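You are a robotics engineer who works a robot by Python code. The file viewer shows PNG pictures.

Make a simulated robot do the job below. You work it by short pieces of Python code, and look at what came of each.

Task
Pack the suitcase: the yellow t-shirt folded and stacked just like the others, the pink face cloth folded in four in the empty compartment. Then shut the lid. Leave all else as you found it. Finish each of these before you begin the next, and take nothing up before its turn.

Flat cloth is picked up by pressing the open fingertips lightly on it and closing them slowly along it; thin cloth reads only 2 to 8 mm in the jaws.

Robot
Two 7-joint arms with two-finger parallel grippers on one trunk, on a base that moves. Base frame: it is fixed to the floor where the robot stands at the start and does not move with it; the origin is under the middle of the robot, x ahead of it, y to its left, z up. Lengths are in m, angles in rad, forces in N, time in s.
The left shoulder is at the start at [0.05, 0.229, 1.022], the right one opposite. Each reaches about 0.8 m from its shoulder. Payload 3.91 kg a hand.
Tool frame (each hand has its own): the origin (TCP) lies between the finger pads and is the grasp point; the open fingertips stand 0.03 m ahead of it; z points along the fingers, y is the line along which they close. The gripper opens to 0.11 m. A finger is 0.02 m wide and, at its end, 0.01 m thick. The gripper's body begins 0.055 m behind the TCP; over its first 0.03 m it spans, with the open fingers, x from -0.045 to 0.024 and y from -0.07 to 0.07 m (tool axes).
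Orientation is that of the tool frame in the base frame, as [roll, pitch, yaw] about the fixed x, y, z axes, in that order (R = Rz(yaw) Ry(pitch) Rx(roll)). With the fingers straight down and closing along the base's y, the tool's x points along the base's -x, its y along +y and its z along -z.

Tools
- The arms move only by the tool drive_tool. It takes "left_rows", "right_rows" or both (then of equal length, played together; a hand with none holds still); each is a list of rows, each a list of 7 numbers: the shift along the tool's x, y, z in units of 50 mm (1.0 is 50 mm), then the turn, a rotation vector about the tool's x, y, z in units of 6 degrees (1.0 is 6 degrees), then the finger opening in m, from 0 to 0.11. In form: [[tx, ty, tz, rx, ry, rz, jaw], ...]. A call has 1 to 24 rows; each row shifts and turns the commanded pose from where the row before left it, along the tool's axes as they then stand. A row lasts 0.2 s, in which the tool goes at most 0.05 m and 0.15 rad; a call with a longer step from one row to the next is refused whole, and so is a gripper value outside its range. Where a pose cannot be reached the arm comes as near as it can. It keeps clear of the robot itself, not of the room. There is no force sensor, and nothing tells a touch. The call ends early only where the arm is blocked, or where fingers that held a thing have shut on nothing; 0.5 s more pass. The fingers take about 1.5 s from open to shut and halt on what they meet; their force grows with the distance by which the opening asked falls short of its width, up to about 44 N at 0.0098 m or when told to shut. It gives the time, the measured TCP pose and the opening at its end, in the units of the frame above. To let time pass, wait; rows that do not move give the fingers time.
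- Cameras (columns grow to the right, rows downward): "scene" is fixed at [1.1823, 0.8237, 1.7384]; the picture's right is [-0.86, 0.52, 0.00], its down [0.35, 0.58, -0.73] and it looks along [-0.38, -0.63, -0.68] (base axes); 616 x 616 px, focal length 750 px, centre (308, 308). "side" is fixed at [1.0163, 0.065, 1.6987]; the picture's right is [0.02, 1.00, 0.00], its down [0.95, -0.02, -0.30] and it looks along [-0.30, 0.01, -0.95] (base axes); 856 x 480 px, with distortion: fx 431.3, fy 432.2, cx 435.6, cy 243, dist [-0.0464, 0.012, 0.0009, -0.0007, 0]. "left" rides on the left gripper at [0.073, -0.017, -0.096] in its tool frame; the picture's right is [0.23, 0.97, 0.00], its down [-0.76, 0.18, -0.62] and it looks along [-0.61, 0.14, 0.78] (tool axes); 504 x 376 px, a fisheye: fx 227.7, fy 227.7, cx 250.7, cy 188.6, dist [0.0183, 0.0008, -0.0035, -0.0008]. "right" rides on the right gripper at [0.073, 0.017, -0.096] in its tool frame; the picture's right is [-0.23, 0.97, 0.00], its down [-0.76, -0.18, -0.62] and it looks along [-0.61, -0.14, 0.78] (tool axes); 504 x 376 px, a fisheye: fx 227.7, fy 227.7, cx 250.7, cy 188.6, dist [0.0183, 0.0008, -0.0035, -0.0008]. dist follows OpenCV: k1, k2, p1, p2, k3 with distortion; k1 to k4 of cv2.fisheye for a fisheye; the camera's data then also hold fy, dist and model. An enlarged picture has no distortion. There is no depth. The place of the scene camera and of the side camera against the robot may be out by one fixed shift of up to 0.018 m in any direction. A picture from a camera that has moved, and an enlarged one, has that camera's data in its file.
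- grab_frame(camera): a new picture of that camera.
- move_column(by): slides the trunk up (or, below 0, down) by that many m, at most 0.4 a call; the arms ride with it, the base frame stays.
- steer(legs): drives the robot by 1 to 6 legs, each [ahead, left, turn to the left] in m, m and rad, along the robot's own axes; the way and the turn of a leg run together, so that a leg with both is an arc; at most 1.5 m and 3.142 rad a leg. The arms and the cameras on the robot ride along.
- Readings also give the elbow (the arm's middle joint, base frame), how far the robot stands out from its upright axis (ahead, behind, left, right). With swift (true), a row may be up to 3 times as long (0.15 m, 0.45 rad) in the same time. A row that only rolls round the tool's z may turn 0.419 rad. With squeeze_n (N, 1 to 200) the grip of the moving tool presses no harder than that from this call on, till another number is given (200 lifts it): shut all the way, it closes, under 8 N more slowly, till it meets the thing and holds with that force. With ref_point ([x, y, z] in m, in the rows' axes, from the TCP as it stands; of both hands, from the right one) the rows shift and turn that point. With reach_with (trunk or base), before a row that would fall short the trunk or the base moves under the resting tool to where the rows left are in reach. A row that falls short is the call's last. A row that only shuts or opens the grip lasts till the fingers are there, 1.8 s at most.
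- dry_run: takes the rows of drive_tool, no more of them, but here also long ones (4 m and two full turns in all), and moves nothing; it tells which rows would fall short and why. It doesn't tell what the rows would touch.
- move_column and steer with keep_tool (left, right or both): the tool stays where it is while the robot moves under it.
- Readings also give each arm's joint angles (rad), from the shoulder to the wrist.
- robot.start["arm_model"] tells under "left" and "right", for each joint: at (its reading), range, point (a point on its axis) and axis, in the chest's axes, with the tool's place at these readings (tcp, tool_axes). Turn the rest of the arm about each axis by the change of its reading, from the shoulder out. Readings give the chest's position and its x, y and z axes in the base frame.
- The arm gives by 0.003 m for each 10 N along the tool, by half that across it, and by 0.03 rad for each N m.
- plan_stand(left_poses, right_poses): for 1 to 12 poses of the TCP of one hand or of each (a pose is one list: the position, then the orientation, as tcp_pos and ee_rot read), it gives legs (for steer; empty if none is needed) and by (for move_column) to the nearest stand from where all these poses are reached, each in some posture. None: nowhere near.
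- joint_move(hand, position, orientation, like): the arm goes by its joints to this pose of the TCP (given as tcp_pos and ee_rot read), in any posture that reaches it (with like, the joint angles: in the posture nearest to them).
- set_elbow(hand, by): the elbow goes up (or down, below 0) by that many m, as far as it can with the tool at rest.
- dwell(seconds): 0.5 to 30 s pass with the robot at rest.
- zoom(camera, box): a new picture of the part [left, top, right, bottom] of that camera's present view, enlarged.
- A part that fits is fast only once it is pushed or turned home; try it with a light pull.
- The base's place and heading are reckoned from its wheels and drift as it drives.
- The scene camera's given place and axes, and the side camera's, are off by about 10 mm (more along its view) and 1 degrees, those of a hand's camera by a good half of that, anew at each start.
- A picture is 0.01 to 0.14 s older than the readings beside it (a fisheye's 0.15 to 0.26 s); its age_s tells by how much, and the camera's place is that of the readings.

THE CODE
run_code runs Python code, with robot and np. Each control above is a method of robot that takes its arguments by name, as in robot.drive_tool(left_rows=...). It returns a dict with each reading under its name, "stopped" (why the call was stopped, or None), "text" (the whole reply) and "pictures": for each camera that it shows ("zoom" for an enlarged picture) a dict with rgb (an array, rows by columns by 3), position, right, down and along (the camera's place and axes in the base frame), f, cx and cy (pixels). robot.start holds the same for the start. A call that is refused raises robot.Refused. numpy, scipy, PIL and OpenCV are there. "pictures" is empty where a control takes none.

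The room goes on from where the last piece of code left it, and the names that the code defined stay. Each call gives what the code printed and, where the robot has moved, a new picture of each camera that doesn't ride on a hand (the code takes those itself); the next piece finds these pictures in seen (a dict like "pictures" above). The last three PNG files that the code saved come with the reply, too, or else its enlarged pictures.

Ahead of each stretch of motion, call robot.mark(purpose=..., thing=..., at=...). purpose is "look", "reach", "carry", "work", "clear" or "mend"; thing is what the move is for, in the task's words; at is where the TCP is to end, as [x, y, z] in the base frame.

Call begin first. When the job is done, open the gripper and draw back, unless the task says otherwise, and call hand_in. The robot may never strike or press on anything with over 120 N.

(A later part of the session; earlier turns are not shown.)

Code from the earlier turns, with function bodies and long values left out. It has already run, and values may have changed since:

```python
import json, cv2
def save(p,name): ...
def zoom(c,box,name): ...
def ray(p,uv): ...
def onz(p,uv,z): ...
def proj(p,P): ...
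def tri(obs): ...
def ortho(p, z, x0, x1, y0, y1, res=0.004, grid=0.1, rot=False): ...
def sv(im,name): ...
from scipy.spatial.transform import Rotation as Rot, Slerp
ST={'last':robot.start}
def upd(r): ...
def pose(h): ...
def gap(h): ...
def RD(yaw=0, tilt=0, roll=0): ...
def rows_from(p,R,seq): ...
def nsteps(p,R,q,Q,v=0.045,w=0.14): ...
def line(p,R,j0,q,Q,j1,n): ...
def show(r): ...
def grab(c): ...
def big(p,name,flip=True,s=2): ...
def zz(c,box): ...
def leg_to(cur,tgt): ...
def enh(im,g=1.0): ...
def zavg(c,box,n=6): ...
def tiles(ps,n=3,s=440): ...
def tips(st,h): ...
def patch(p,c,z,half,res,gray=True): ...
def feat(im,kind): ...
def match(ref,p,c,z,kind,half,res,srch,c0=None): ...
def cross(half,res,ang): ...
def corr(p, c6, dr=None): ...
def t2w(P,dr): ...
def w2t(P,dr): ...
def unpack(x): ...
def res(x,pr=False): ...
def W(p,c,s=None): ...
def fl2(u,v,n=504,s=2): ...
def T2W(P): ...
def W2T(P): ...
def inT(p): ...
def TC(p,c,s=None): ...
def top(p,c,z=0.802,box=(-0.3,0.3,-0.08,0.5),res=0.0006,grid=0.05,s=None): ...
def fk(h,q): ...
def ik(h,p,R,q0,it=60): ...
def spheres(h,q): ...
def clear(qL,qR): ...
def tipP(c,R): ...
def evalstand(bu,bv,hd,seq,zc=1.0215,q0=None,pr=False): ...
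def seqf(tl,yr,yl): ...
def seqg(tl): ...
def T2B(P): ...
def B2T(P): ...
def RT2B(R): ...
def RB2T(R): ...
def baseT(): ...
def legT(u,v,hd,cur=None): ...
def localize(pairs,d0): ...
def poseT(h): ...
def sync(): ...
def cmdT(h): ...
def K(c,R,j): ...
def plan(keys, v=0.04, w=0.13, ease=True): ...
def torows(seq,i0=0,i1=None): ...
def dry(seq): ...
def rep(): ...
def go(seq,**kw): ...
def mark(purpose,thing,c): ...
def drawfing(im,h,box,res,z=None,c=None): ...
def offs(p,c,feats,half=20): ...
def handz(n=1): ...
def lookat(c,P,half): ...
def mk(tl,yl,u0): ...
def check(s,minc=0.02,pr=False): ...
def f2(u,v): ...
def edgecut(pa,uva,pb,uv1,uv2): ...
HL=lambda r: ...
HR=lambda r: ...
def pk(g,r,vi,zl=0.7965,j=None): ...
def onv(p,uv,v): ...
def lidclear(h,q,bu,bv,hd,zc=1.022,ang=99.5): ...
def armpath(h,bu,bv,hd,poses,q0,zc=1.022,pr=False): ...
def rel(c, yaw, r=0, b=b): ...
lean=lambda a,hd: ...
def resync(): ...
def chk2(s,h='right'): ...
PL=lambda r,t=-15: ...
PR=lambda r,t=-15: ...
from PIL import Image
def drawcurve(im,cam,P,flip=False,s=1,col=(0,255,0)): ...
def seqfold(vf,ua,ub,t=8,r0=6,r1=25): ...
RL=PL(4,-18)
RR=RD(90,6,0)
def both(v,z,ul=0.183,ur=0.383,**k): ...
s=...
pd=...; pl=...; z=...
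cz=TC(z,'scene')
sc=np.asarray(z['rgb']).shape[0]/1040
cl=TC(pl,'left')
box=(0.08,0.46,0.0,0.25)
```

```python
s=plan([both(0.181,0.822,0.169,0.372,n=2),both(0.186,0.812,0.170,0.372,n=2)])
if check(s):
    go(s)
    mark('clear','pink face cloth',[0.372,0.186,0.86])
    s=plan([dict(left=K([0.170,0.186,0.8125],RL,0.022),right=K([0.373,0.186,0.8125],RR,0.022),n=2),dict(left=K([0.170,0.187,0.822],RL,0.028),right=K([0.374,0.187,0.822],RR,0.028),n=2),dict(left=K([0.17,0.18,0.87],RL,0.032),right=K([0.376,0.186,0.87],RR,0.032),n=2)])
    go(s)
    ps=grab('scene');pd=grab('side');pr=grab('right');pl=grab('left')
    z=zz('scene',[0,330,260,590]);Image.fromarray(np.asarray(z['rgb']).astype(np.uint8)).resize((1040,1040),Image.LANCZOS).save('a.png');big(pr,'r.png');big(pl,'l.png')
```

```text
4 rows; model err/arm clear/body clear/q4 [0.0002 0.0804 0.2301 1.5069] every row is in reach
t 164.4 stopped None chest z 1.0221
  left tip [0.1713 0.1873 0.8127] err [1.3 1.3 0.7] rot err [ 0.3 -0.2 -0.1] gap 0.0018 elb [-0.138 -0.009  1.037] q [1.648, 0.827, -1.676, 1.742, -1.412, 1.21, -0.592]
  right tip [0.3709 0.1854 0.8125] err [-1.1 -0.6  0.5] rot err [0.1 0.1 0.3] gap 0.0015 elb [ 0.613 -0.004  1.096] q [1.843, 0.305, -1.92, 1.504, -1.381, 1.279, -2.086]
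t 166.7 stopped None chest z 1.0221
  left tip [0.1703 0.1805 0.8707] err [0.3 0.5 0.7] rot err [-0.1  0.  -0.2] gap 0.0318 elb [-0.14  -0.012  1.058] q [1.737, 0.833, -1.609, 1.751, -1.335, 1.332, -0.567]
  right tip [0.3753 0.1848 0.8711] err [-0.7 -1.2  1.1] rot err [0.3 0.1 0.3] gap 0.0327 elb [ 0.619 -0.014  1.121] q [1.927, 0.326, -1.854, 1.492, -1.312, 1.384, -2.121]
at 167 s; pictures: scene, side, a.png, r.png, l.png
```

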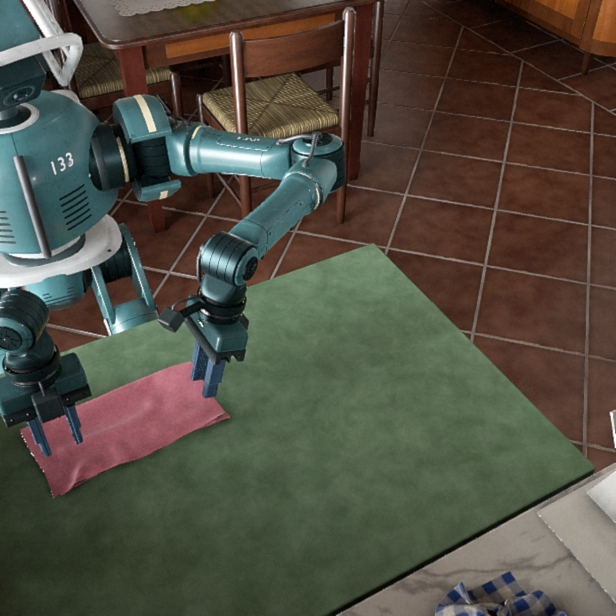

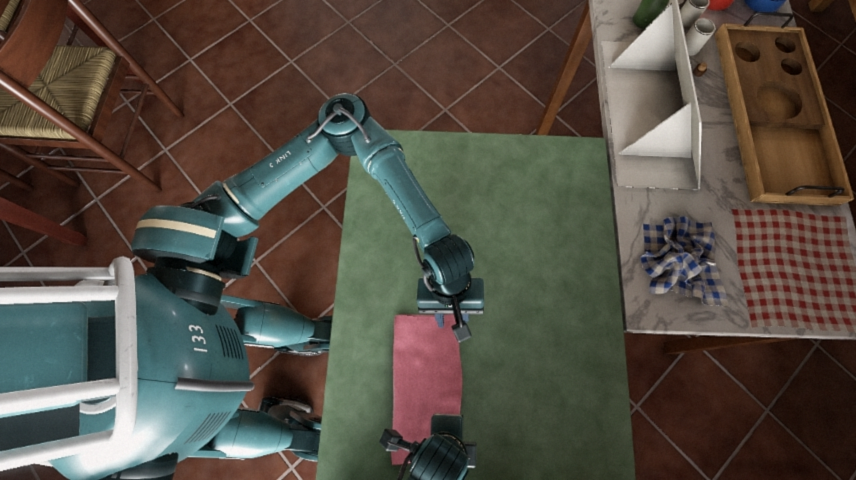

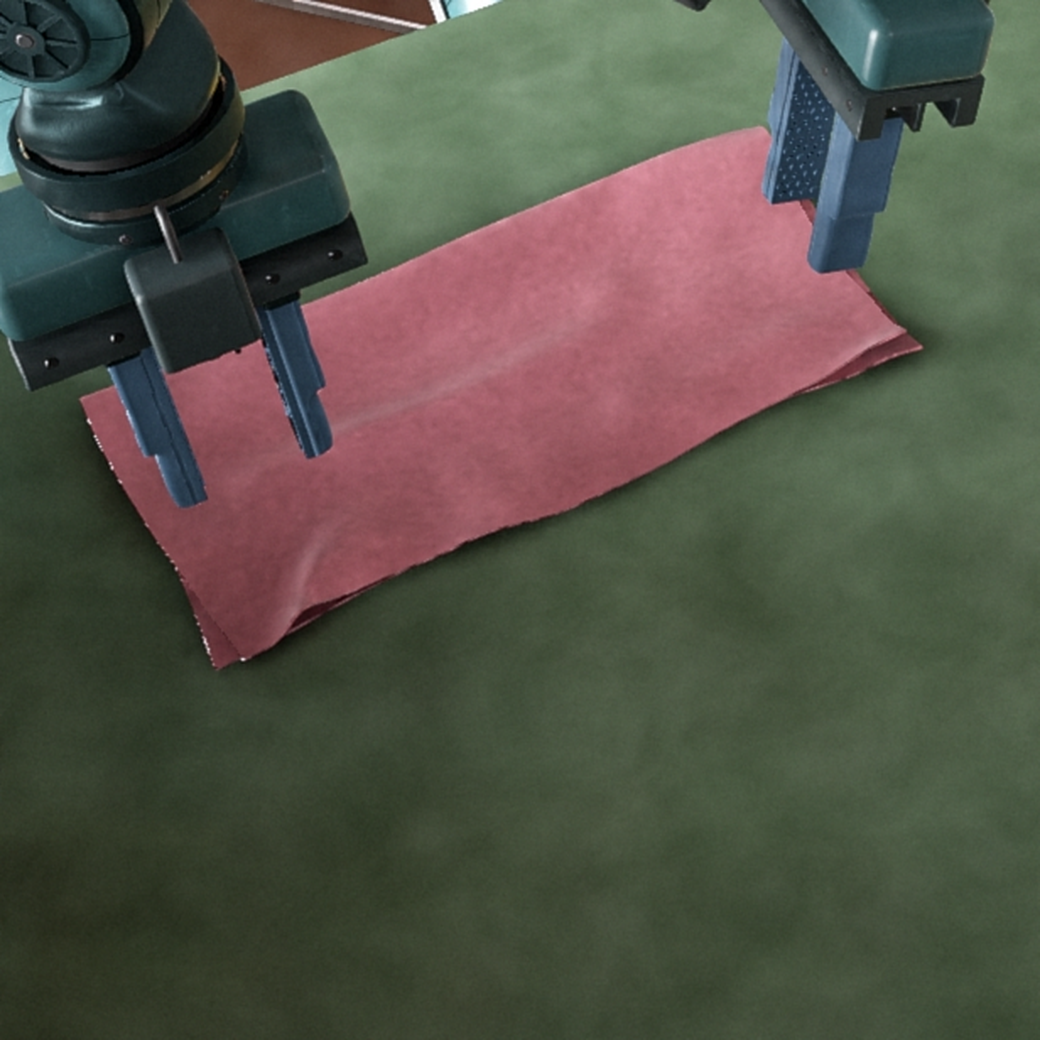

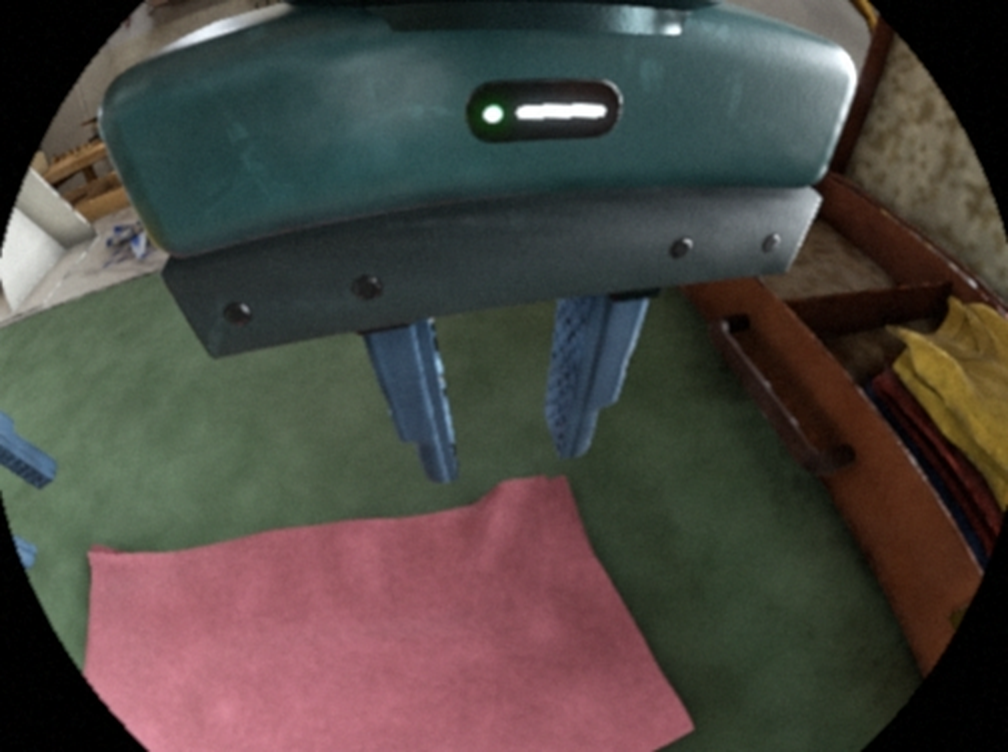

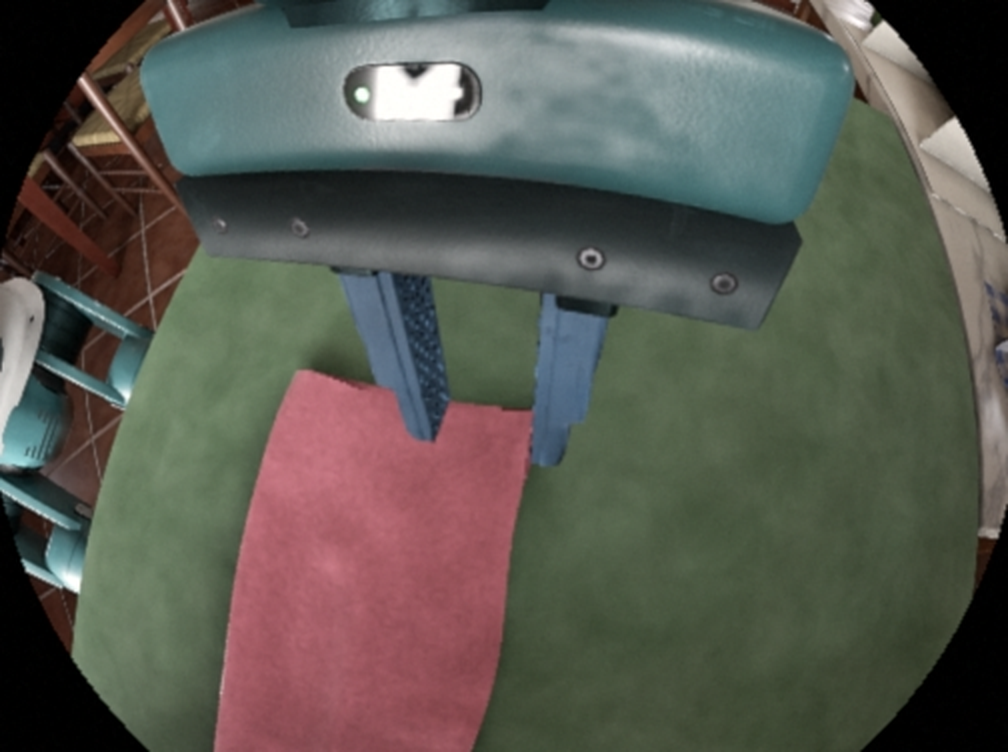

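```python
box=(0.10,0.47,0.03,0.24)
a=top(ps,'scene',0.803,box,0.0004,0.02);b_=top(pr,'right',0.803,box,0.0004,0.02);c_=top(pl,'left',0.803,box,0.0004,0.02);d_=top(pd,'side',0.803,box,0.0004,0.02)
sv(np.vstack([np.hstack([a,b_]),np.hstack([c_,d_])]),'a.png')
print(np.array(ST['last']['right_joint angles']))
```

```text
[ 1.927  0.326 -1.854  1.492 -1.312  1.384 -2.121]
at 167 s; pictures: a.png
```

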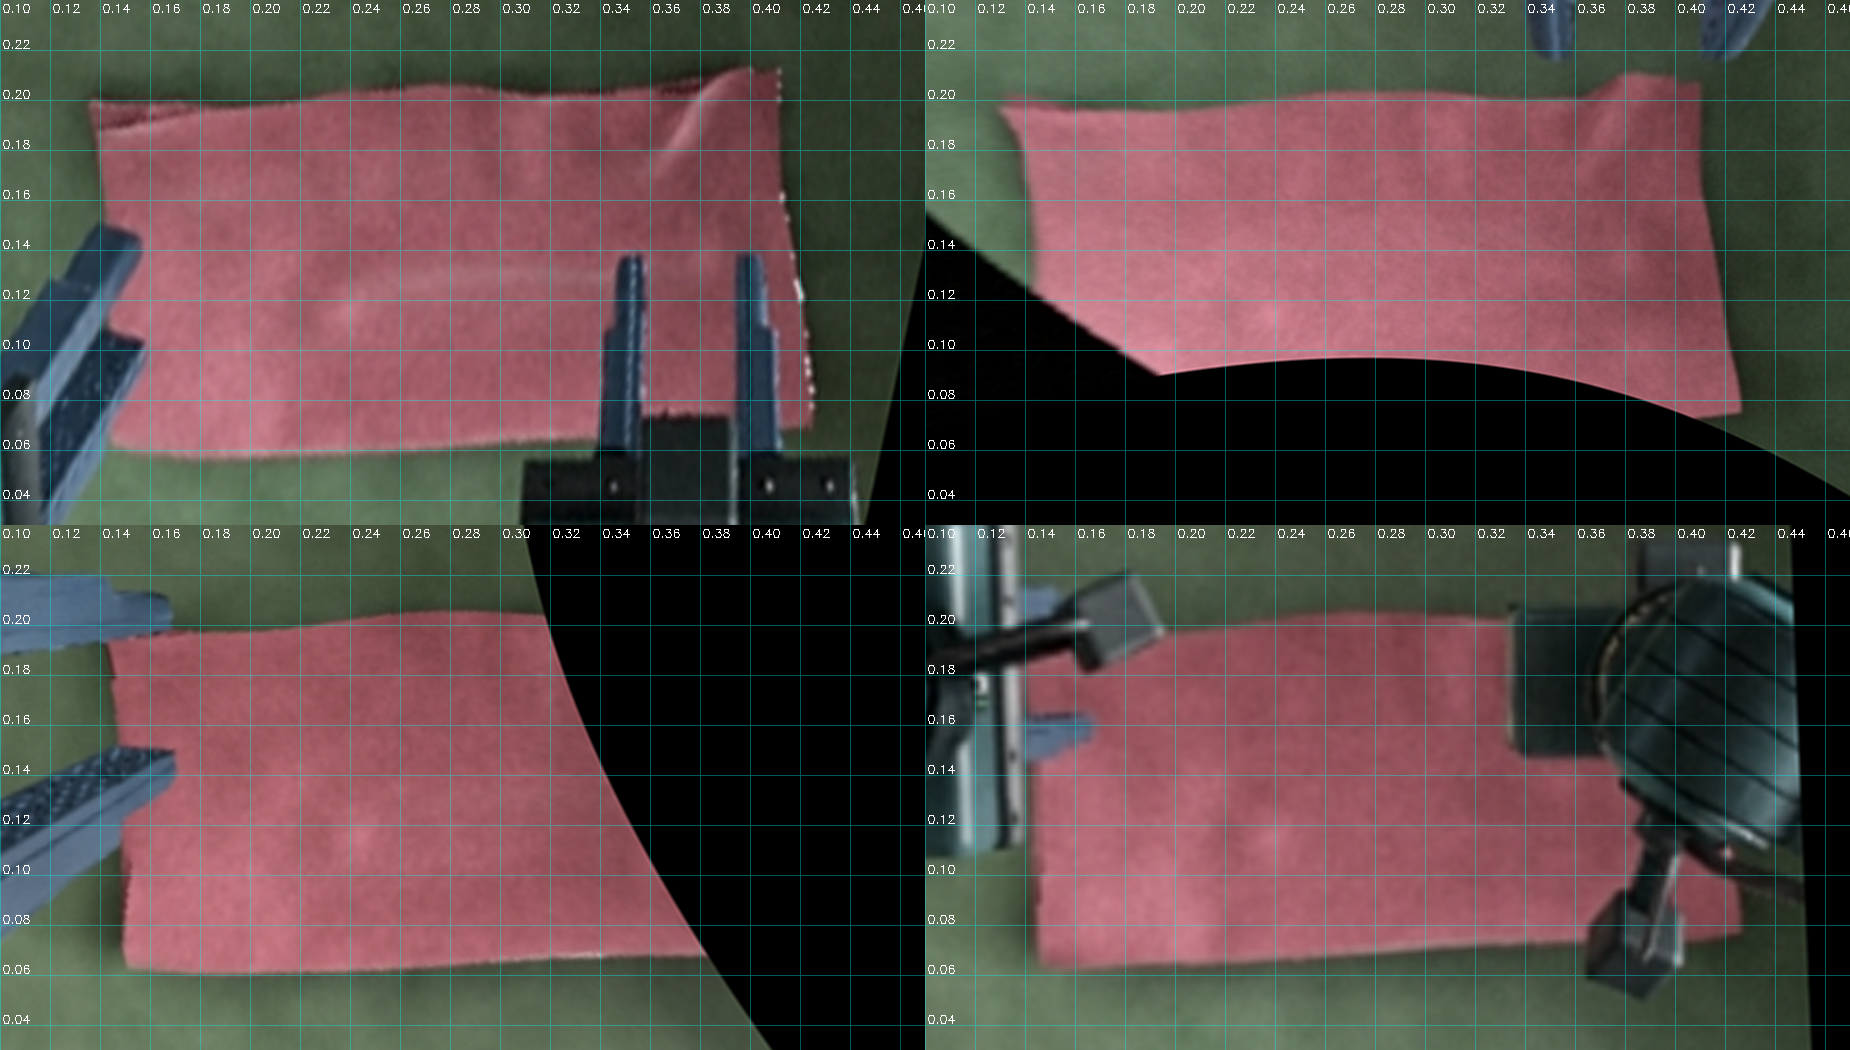

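```python
def f2poses(farhand,r0=4,r1=0,t=10):
    S=[]
    for a in np.linspace(0,np.pi,9):
        k=(1-np.cos(a))/2;z=0.80+0.10*np.sin(a);r=r0+(r1-r0)*k
        near=(np.array([0.395+(0.15-0.395)*k,0.088-0.01*k,z]),RD(93,t,r));far=(np.array([0.375+(0.14-0.375)*k,0.191-0.01*k,z]),RD(273,t,-r))
        S.append((near,far) if farhand=='right' else (far,near))
    return S
def approach(S,farhand):
    A=[];c={h:cmdT(h) for h in('left','right')}
    for a in np.linspace(0,1,13)[1:]:
        row=[]
        for i,h in enumerate(('left','right')):
            p=c[h][0]*(1-a)+a*S[0][i][0];y0={'left':180,'right':90}[h];y1={('left','left'):273,('right','left'):93,('left','right'):93,('right','right'):-87}[(h,farhand)]
            row.append((p,RD(y0+(y1-y0)*a,10*a,0)))
        A.append(tuple(row))
    return A
b=baseT();Rb=Rot.from_euler('z',b[2],degrees=True)
for fh in('left','right'):
    for r1 in(0,10,20):
        S=f2poses(fh,4,r1);q={h:np.array(ST['last'][h+'_joint angles']) for h in('left','right')}
        for s in approach(S,fh):
            for h,(c,R) in zip(('left','right'),s): q[h],e=ik(h,Rb.inv().apply(tipP(c,R)-[b[0],b[1],1.022]),(Rb.inv()*R).as_matrix(),q[h])
        print(fh,r1,np.array(evalstand(*b,S,q0=q,pr=(r1==0 and fh=='left'))))
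```

```text
[0.     0.039  0.1473 0.7667] [ 1.66 -0.15 -1.81  0.77 -1.21  1.61  1.02] [ 1.9   0.56 -1.96  2.04 -1.56  1.15 -1.83]
[0.     0.0389 0.1438 0.8151] [ 1.73 -0.11 -1.78  0.82 -1.18  1.66  1.04] [ 1.97  0.54 -1.9   2.02 -1.46  1.21 -1.84]
[0.0001 0.0386 0.1354 0.9304] [ 1.79 -0.01 -1.76  0.93 -1.16  1.69  1.06] [ 2.02  0.46 -1.84  1.97 -1.38  1.27 -1.82]
[0.0001 0.0383 0.1269 1.0736] [ 1.84  0.12 -1.74  1.07 -1.14  1.71  1.07] [ 2.04  0.33 -1.79  1.88 -1.32  1.31 -1.78]
[0.0001 0.038  0.1239 1.2149] [ 1.86  0.27 -1.74  1.21 -1.14  1.7   1.07] [ 2.05  0.18 -1.76  1.77 -1.29  1.33 -1.74]
[0.     0.0377 0.1286 1.336 ] [ 1.86  0.41 -1.75  1.34 -1.16  1.68  1.04] [ 2.04  0.02 -1.75  1.65 -1.29  1.33 -1.7 ]
[0.     0.0374 0.1305 1.4263] [ 1.84  0.53 -1.77  1.43 -1.19  1.65  1.01] [ 2.   -0.12 -1.77  1.54 -1.3   1.32 -1.68]
[0.     0.0373 0.1277 1.4522] [ 1.79  0.61 -1.8   1.48 -1.24  1.59  0.97] [ 1.94 -0.22 -1.82  1.45 -1.34  1.28 -1.65]
[0.     0.0373 0.1271 1.4204] [ 1.73  0.63 -1.83  1.5  -1.28  1.52  0.96] [ 1.88 -0.28 -1.88  1.42 -1.38  1.23 -1.63]
left 0 [0.0001 0.0373 0.1239 0.7667]
left 10 [0.     0.0367 0.124  0.7667]
left 20 [0.     0.0352 0.1246 0.7667]
right 0 [0.1685 0.0006 0.1251 0.2119]
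right 10 [0.0767 0.0002 0.1252 0.3883]
right 20 [ 0.0001 -0.0003  0.1264  0.6483]
at 167 s; pictures: none, as the robot has not moved
```

```python
RN=lambda r=3,t=7,y=95:RD(y,t,r)
RF=lambda r=3,t=7,y=95:RD(y+180,t,-r)
s=plan([dict(left=K([0.215,0.195,0.872],RD(215,-8,-3),0.032),right=K([0.405,0.10,0.86],RN(),0.032),n=4),
        dict(left=K([0.33,0.198,0.855],RD(262,4,-3),0.032),right=K([0.410,0.088,0.84],RN(),0.032),n=5),
        dict(left=K([0.389,0.191,0.82],RF(),0.032),right=K([0.410,0.088,0.822],RN(),0.032),n=4)])
if check(s):
    mark('reach','pink face cloth',[0.41,0.088,0.80]);go(s)
    pr=grab('right');pl=grab('left')
    box=(0.34,0.46,0.04,0.24);res=0.00025
    sv(np.hstack([drawfing(top(pr,'right',0.802,box,res,0.02),'right',box,res),drawfing(top(pl,'left',0.802,box,res,0.02),'left',box,res)]),'a.png')
    sv(handz(),'h.png');big(pl,'l.png')
```

```text
16 rows; model err/arm clear/body clear/q4 [0.     0.0284 0.1582 0.8   ] every row is in reach
t 170.4 stopped None chest z 1.0228
  left tip [0.389  0.1912 0.82  ] err [ 0.   0.2 -0. ] rot err [-0.1  0.3 -0.1] gap 0.0318 elb [0.156 0.043 1.055] q [1.689, -0.178, -1.778, 0.764, -1.241, 1.607, 1.087]
  right tip [0.4101 0.0873 0.8225] err [ 0.1 -0.7  0.5] rot err [0.2 0.1 0.1] gap 0.0327 elb [ 0.694 -0.051  1.11 ] q [1.93, 0.6, -1.923, 2.009, -1.456, 1.223, -1.962]
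at 170 s; pictures: scene, side, a.png, h.png, l.png
```

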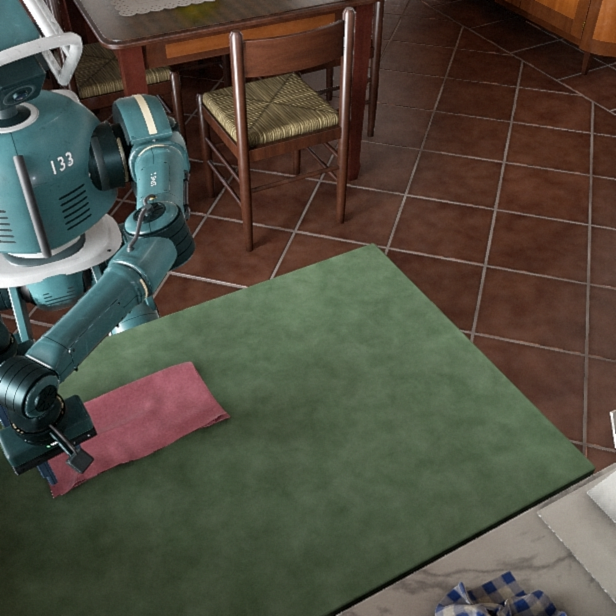

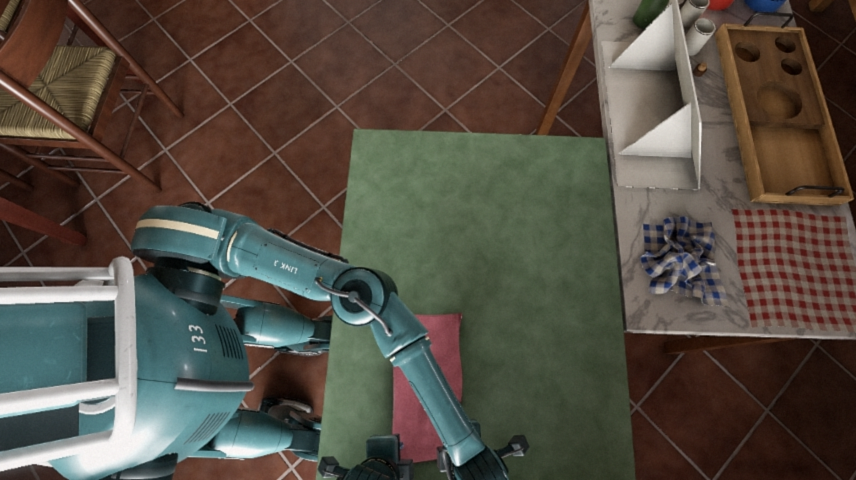

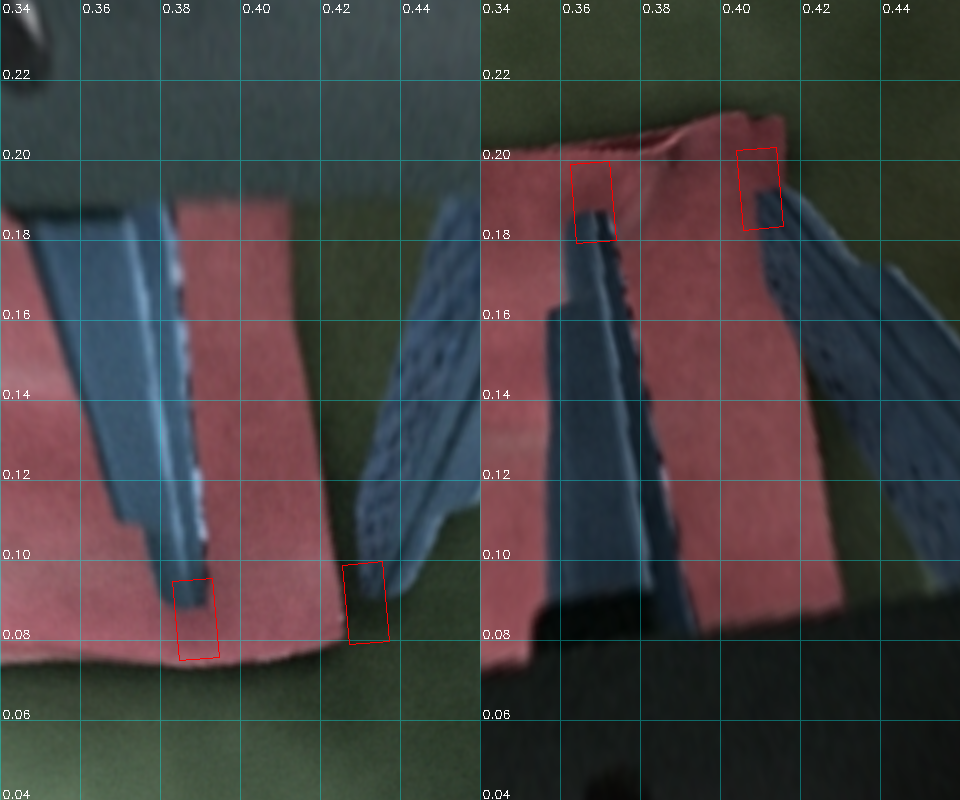

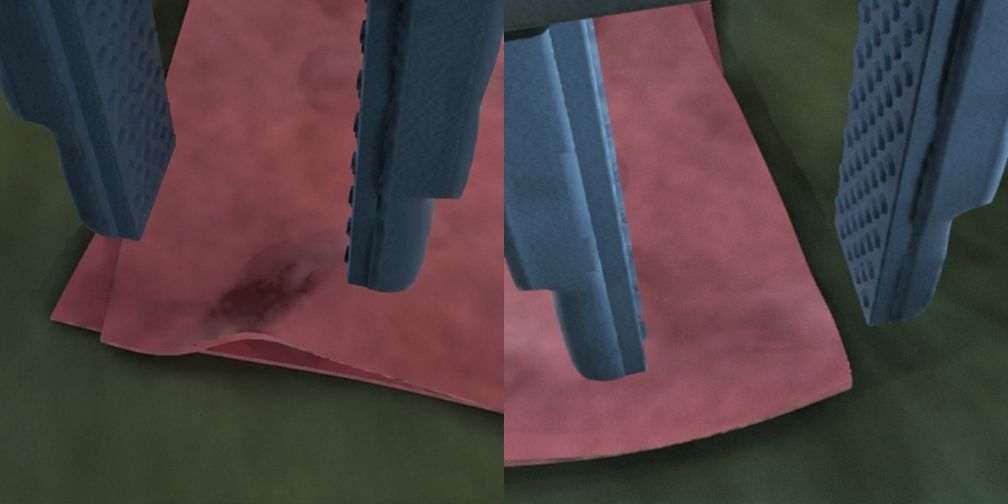

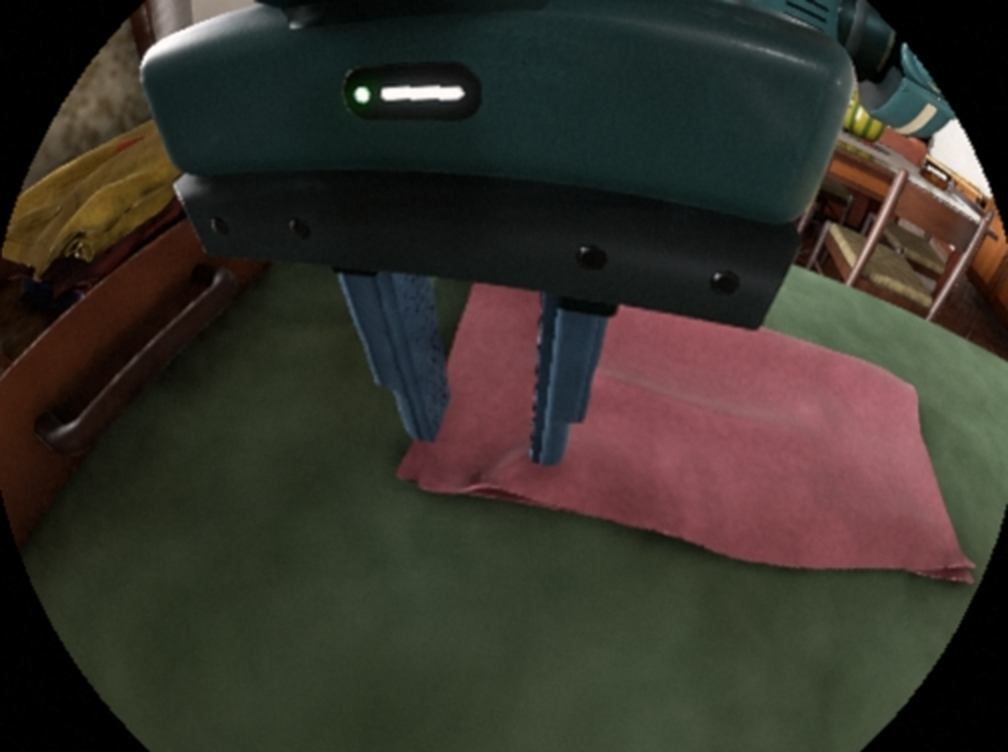

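```python
s=plan([dict(left=K([0.394,0.189,0.809],RF(3),0.032),right=K([0.411,0.091,0.809],RN(4.5),0.032),n=1),
        dict(left=K([0.394,0.189,0.802],RF(3),0.032),right=K([0.411,0.091,0.8005],RN(4.5),0.032),n=2)])
go(s);sv(handz(),'h.png')
```

```text
t 171.4 stopped None chest z 1.023
  left tip [0.3943 0.1896 0.8038] err [0.3 0.6 1.8] rot err [ 0.1  0.1 -0.1] gap 0.0315 elb [0.161 0.042 1.046] q [1.66, -0.194, -1.789, 0.754, -1.255, 1.58, 1.089]
  right tip [0.4102 0.0907 0.8032] err [-0.8 -0.3  2.7] rot err [-0.  -0.1 -0.1] gap 0.0327 elb [ 0.697 -0.049  1.098] q [1.883, 0.609, -1.939, 1.997, -1.494, 1.182, -1.972]
at 171 s; pictures: scene, side, h.png
```

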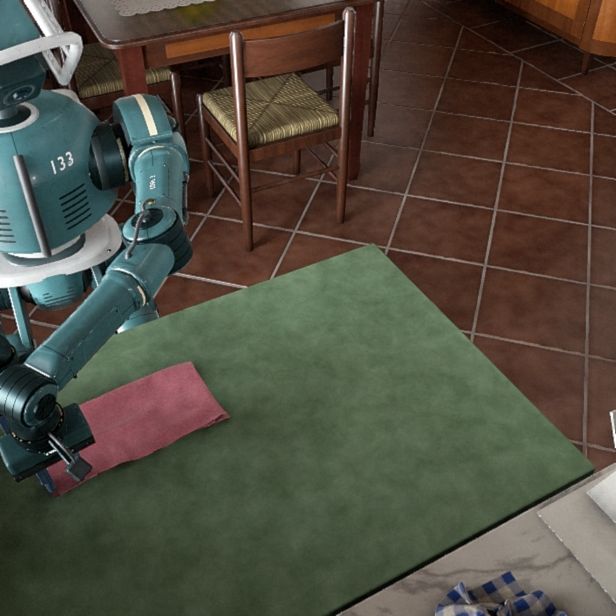

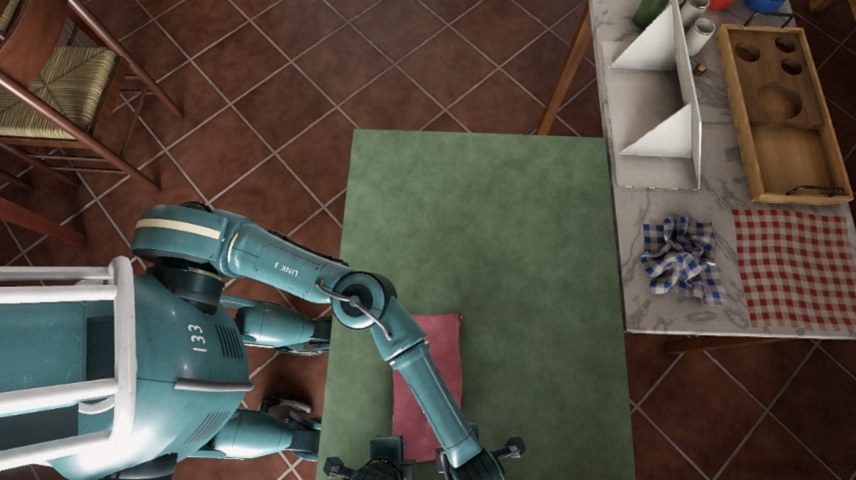

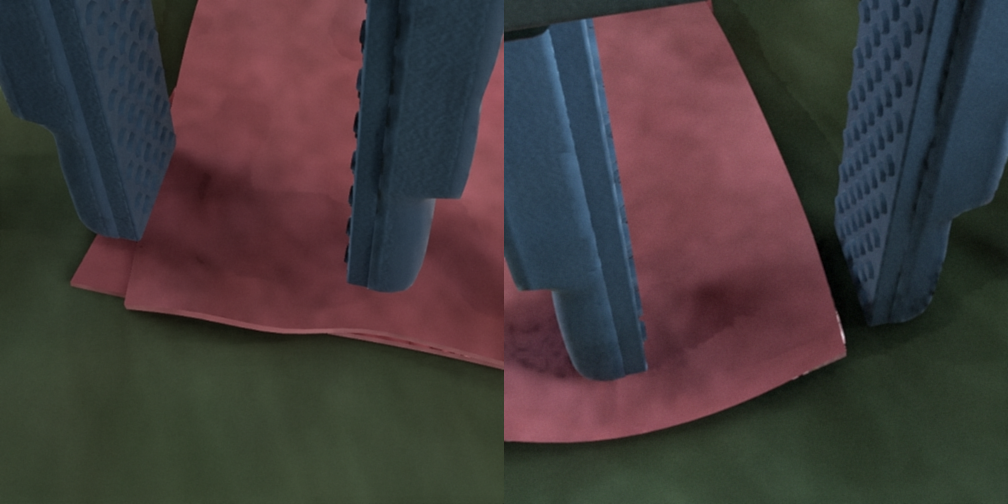

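```python
d=np.array([np.cos(np.radians(5)),np.sin(np.radians(5)),0])
Lp=np.array([0.394,0.189,0.802]);Rp=np.array([0.411,0.091,0.8005])
mark('reach','pink face cloth',Rp-0.014*d)
s=plan([dict(left=K(Lp-0.007*d-[0,0,0.0008],RF(3),0.016),right=K(Rp-0.007*d-[0,0,0.0003],RN(4.5),0.016),n=4)])
go(s);sv(handz(),'h.png')
```

```text
t 172.7 stopped None chest z 1.0228
  left tip [0.3888 0.1884 0.8034] err [1.8 0.1 2.2] rot err [-0.1 -0.2  0.2] gap 0.0162 elb [0.152 0.045 1.047] q [1.663, -0.161, -1.787, 0.801, -1.253, 1.569, 1.108]
  right tip [0.405  0.09   0.8027] err [ 0.9 -0.3  2.5] rot err [ 0.2  0.1 -0. ] gap 0.0165 elb [ 0.693 -0.047  1.097] q [1.88, 0.597, -1.934, 1.995, -1.497, 1.178, -1.958]
at 173 s; pictures: scene, side, h.png
```

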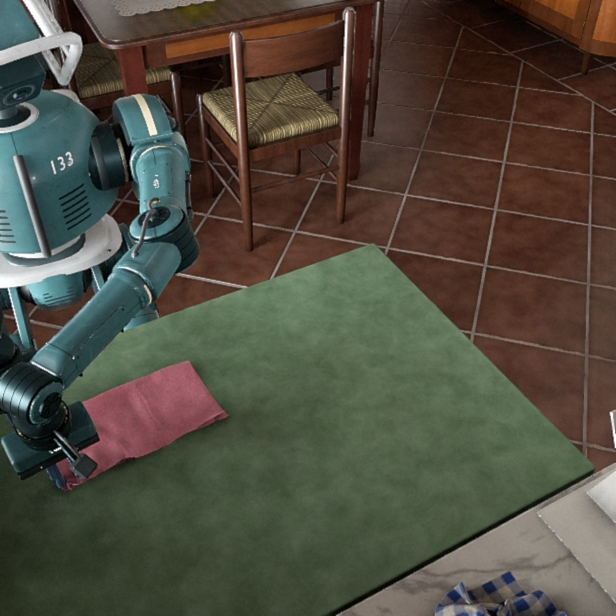

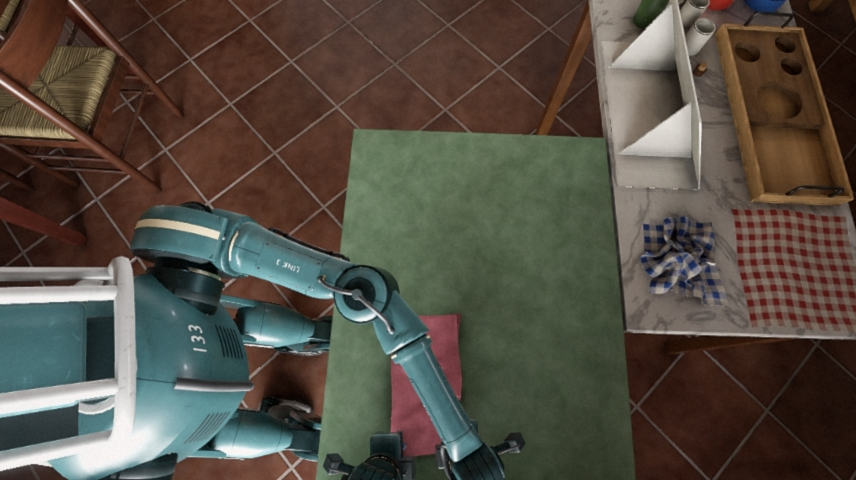

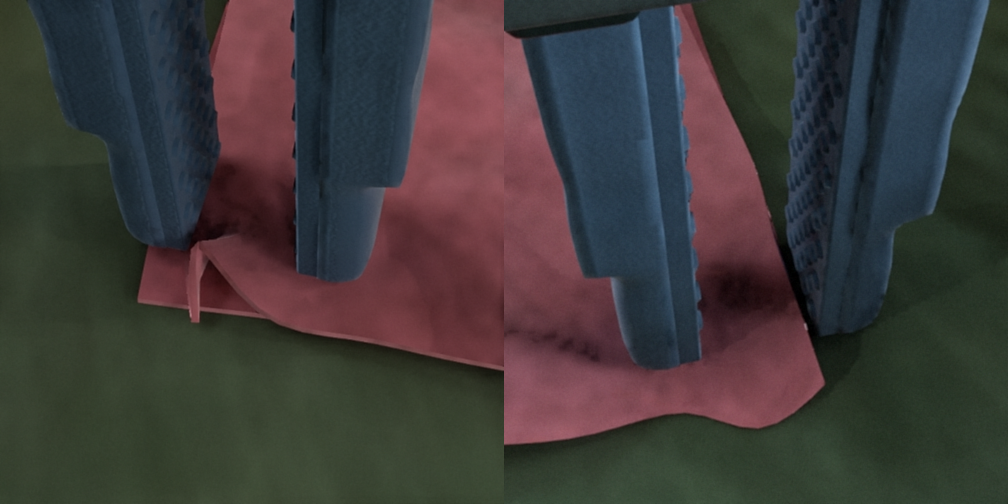

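```python
ps=grab('scene');pd=grab('side');pr=grab('right');pl=grab('left')
z=zz('scene',[20,330,250,560]);Image.fromarray(np.asarray(z['rgb']).astype(np.uint8)).resize((1040,1040),Image.LANCZOS).save('b.png')
box=(0.10,0.47,0.03,0.24)
a=top(z,'scene',0.803,box,0.0004,0.02);b_=top(pr,'right',0.803,box,0.0004,0.02);c_=top(pl,'left',0.803,box,0.0004,0.02);d_=top(pd,'side',0.803,box,0.0004,0.02)
sv(np.vstack([np.hstack([a,b_]),np.hstack([c_,d_])]),'a.png')
z2=zz('left',[60,40,260,240]);Image.fromarray(np.asarray(z2['rgb']).astype(np.uint8)[::-1,::-1]).resize((1008,1008),Image.LANCZOS).save('l.png')
```

```text
at 173 s; pictures: b.png, a.png, l.png
```

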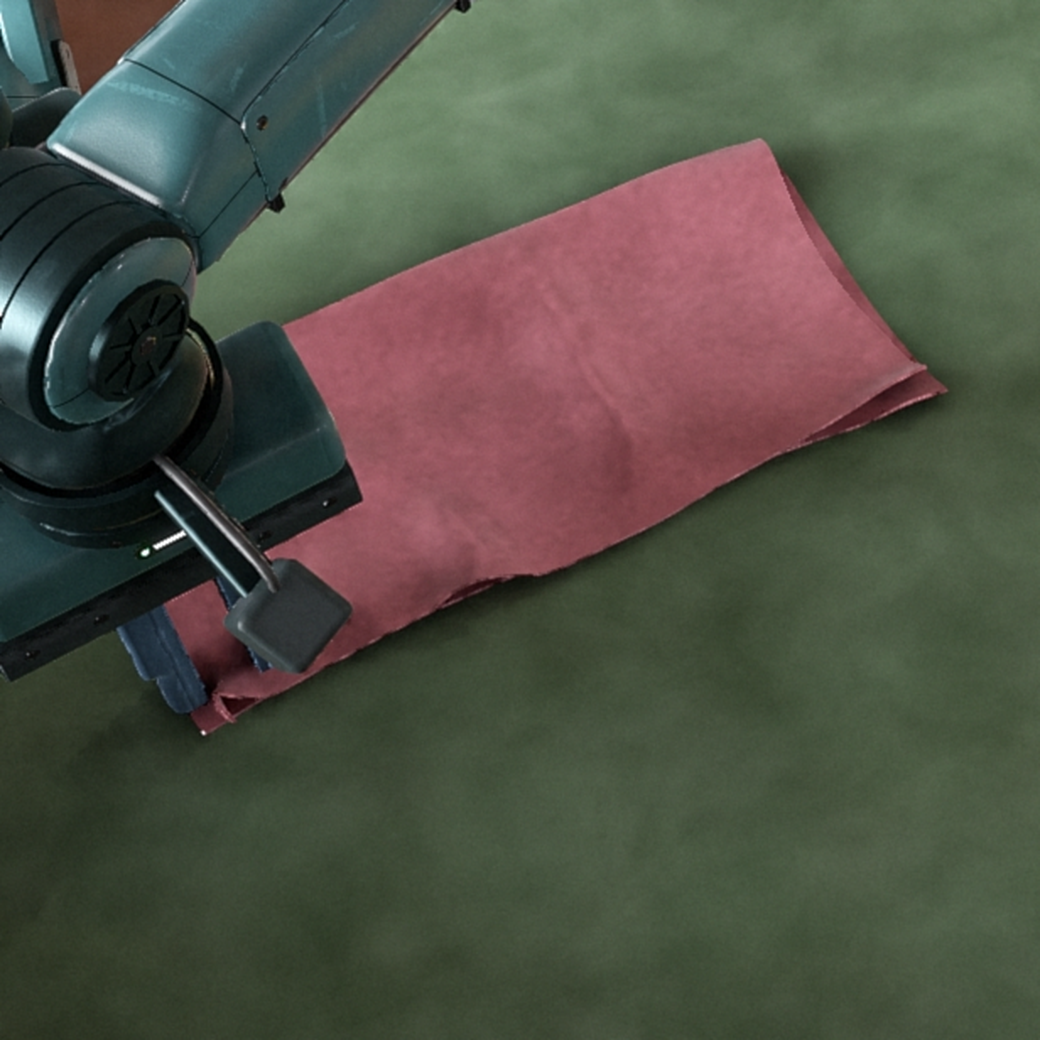

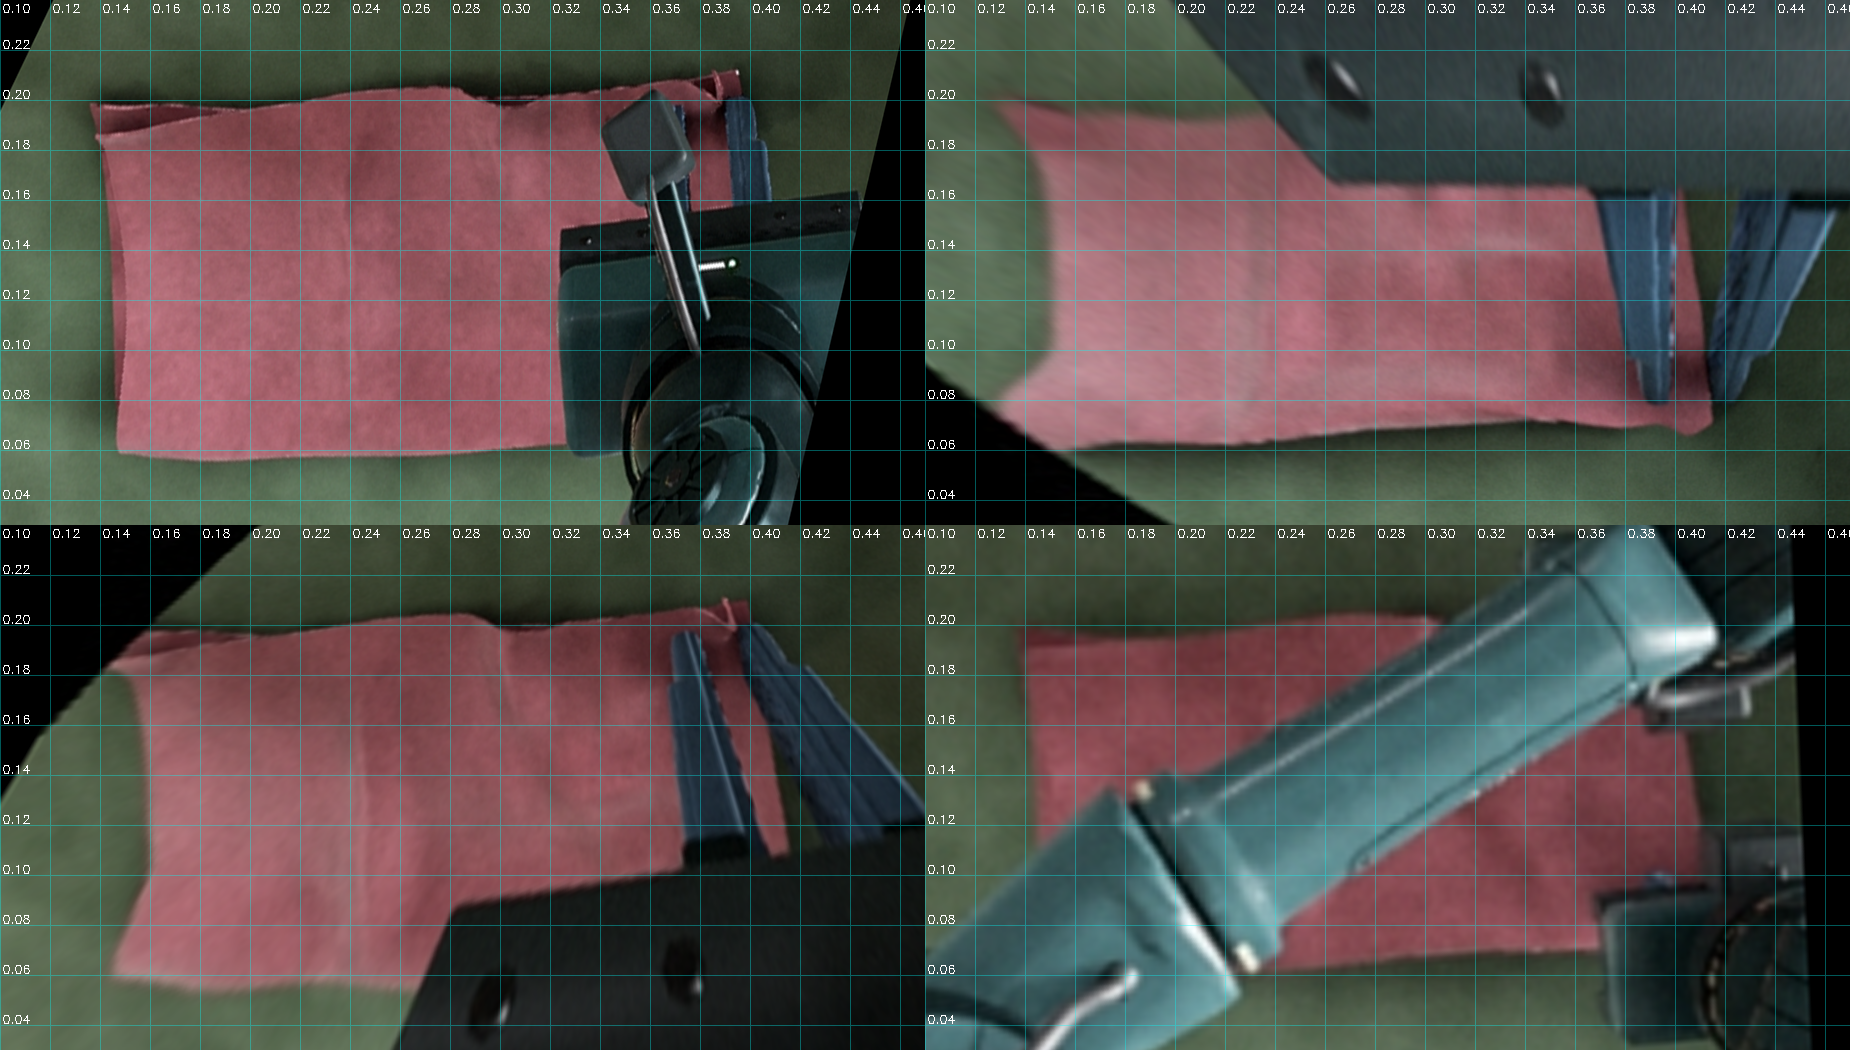

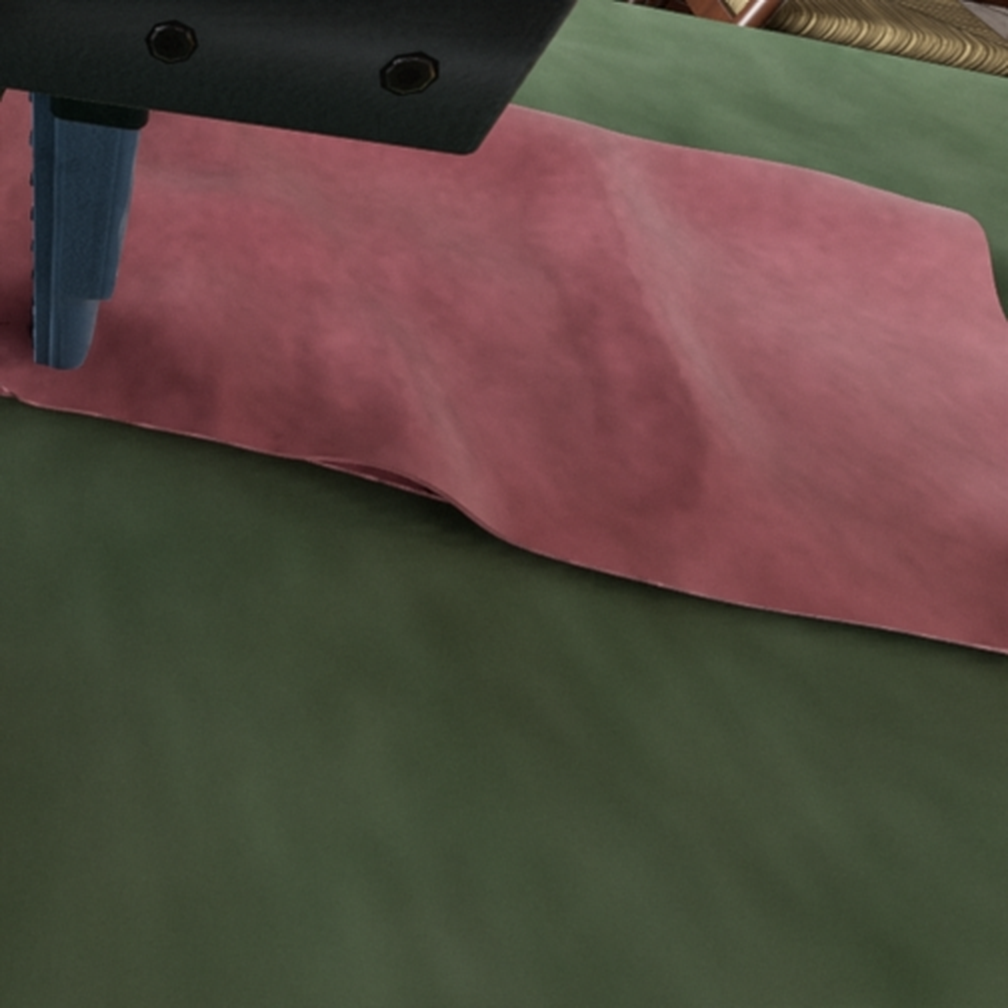

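```python
mark('mend','pink face cloth',[0.395,0.09,0.809])
s=plan([dict(left=K([0.3875,0.188,0.809],RF(2),0.020),right=K([0.404,0.09,0.808],RN(3),0.020),n=1),
        dict(left=K([0.386,0.188,0.810],RF(1.2),0.044),right=K([0.397,0.089,0.810],RN(1.2),0.044),n=3)])
go(s)
pr=grab('right');pl=grab('left')
box=(0.34,0.46,0.04,0.24);res=0.00025
sv(np.hstack([drawfing(top(pr,'right',0.802,box,res,0.02),'right',box,res),drawfing(top(pl,'left',0.802,box,res,0.02),'left',box,res)]),'a.png')
def handz2():
    a=zz('left',[195,90,335,230]);b=zz('right',[175,90,315,230])
    return np.hstack([np.asarray(a['rgb'])[::-1,::-1],np.asarray(b['rgb'])[::-1,::-1]]).astype(np.uint8)
sv(cv2.resize(handz2(),None,fx=1.5,fy=1.5,interpolation=cv2.INTER_CUBIC),'h.png')
```

```text
t 173.8 stopped None chest z 1.0227
  left tip [0.3869 0.1882 0.8097] err [ 0.9  0.2 -0.3] rot err [-0.1  0.2 -0.1] gap 0.0444 elb [0.141 0.048 1.051] q [1.677, -0.127, -1.773, 0.852, -1.248, 1.555, 1.121]
  right tip [0.3974 0.0889 0.8103] err [ 0.4 -0.1  0.3] rot err [0.  0.2 0.3] gap 0.0435 elb [ 0.677 -0.039  1.11 ] q [1.92, 0.531, -1.946, 1.983, -1.477, 1.213, -1.92]
at 174 s; pictures: scene, side, a.png, h.png
```

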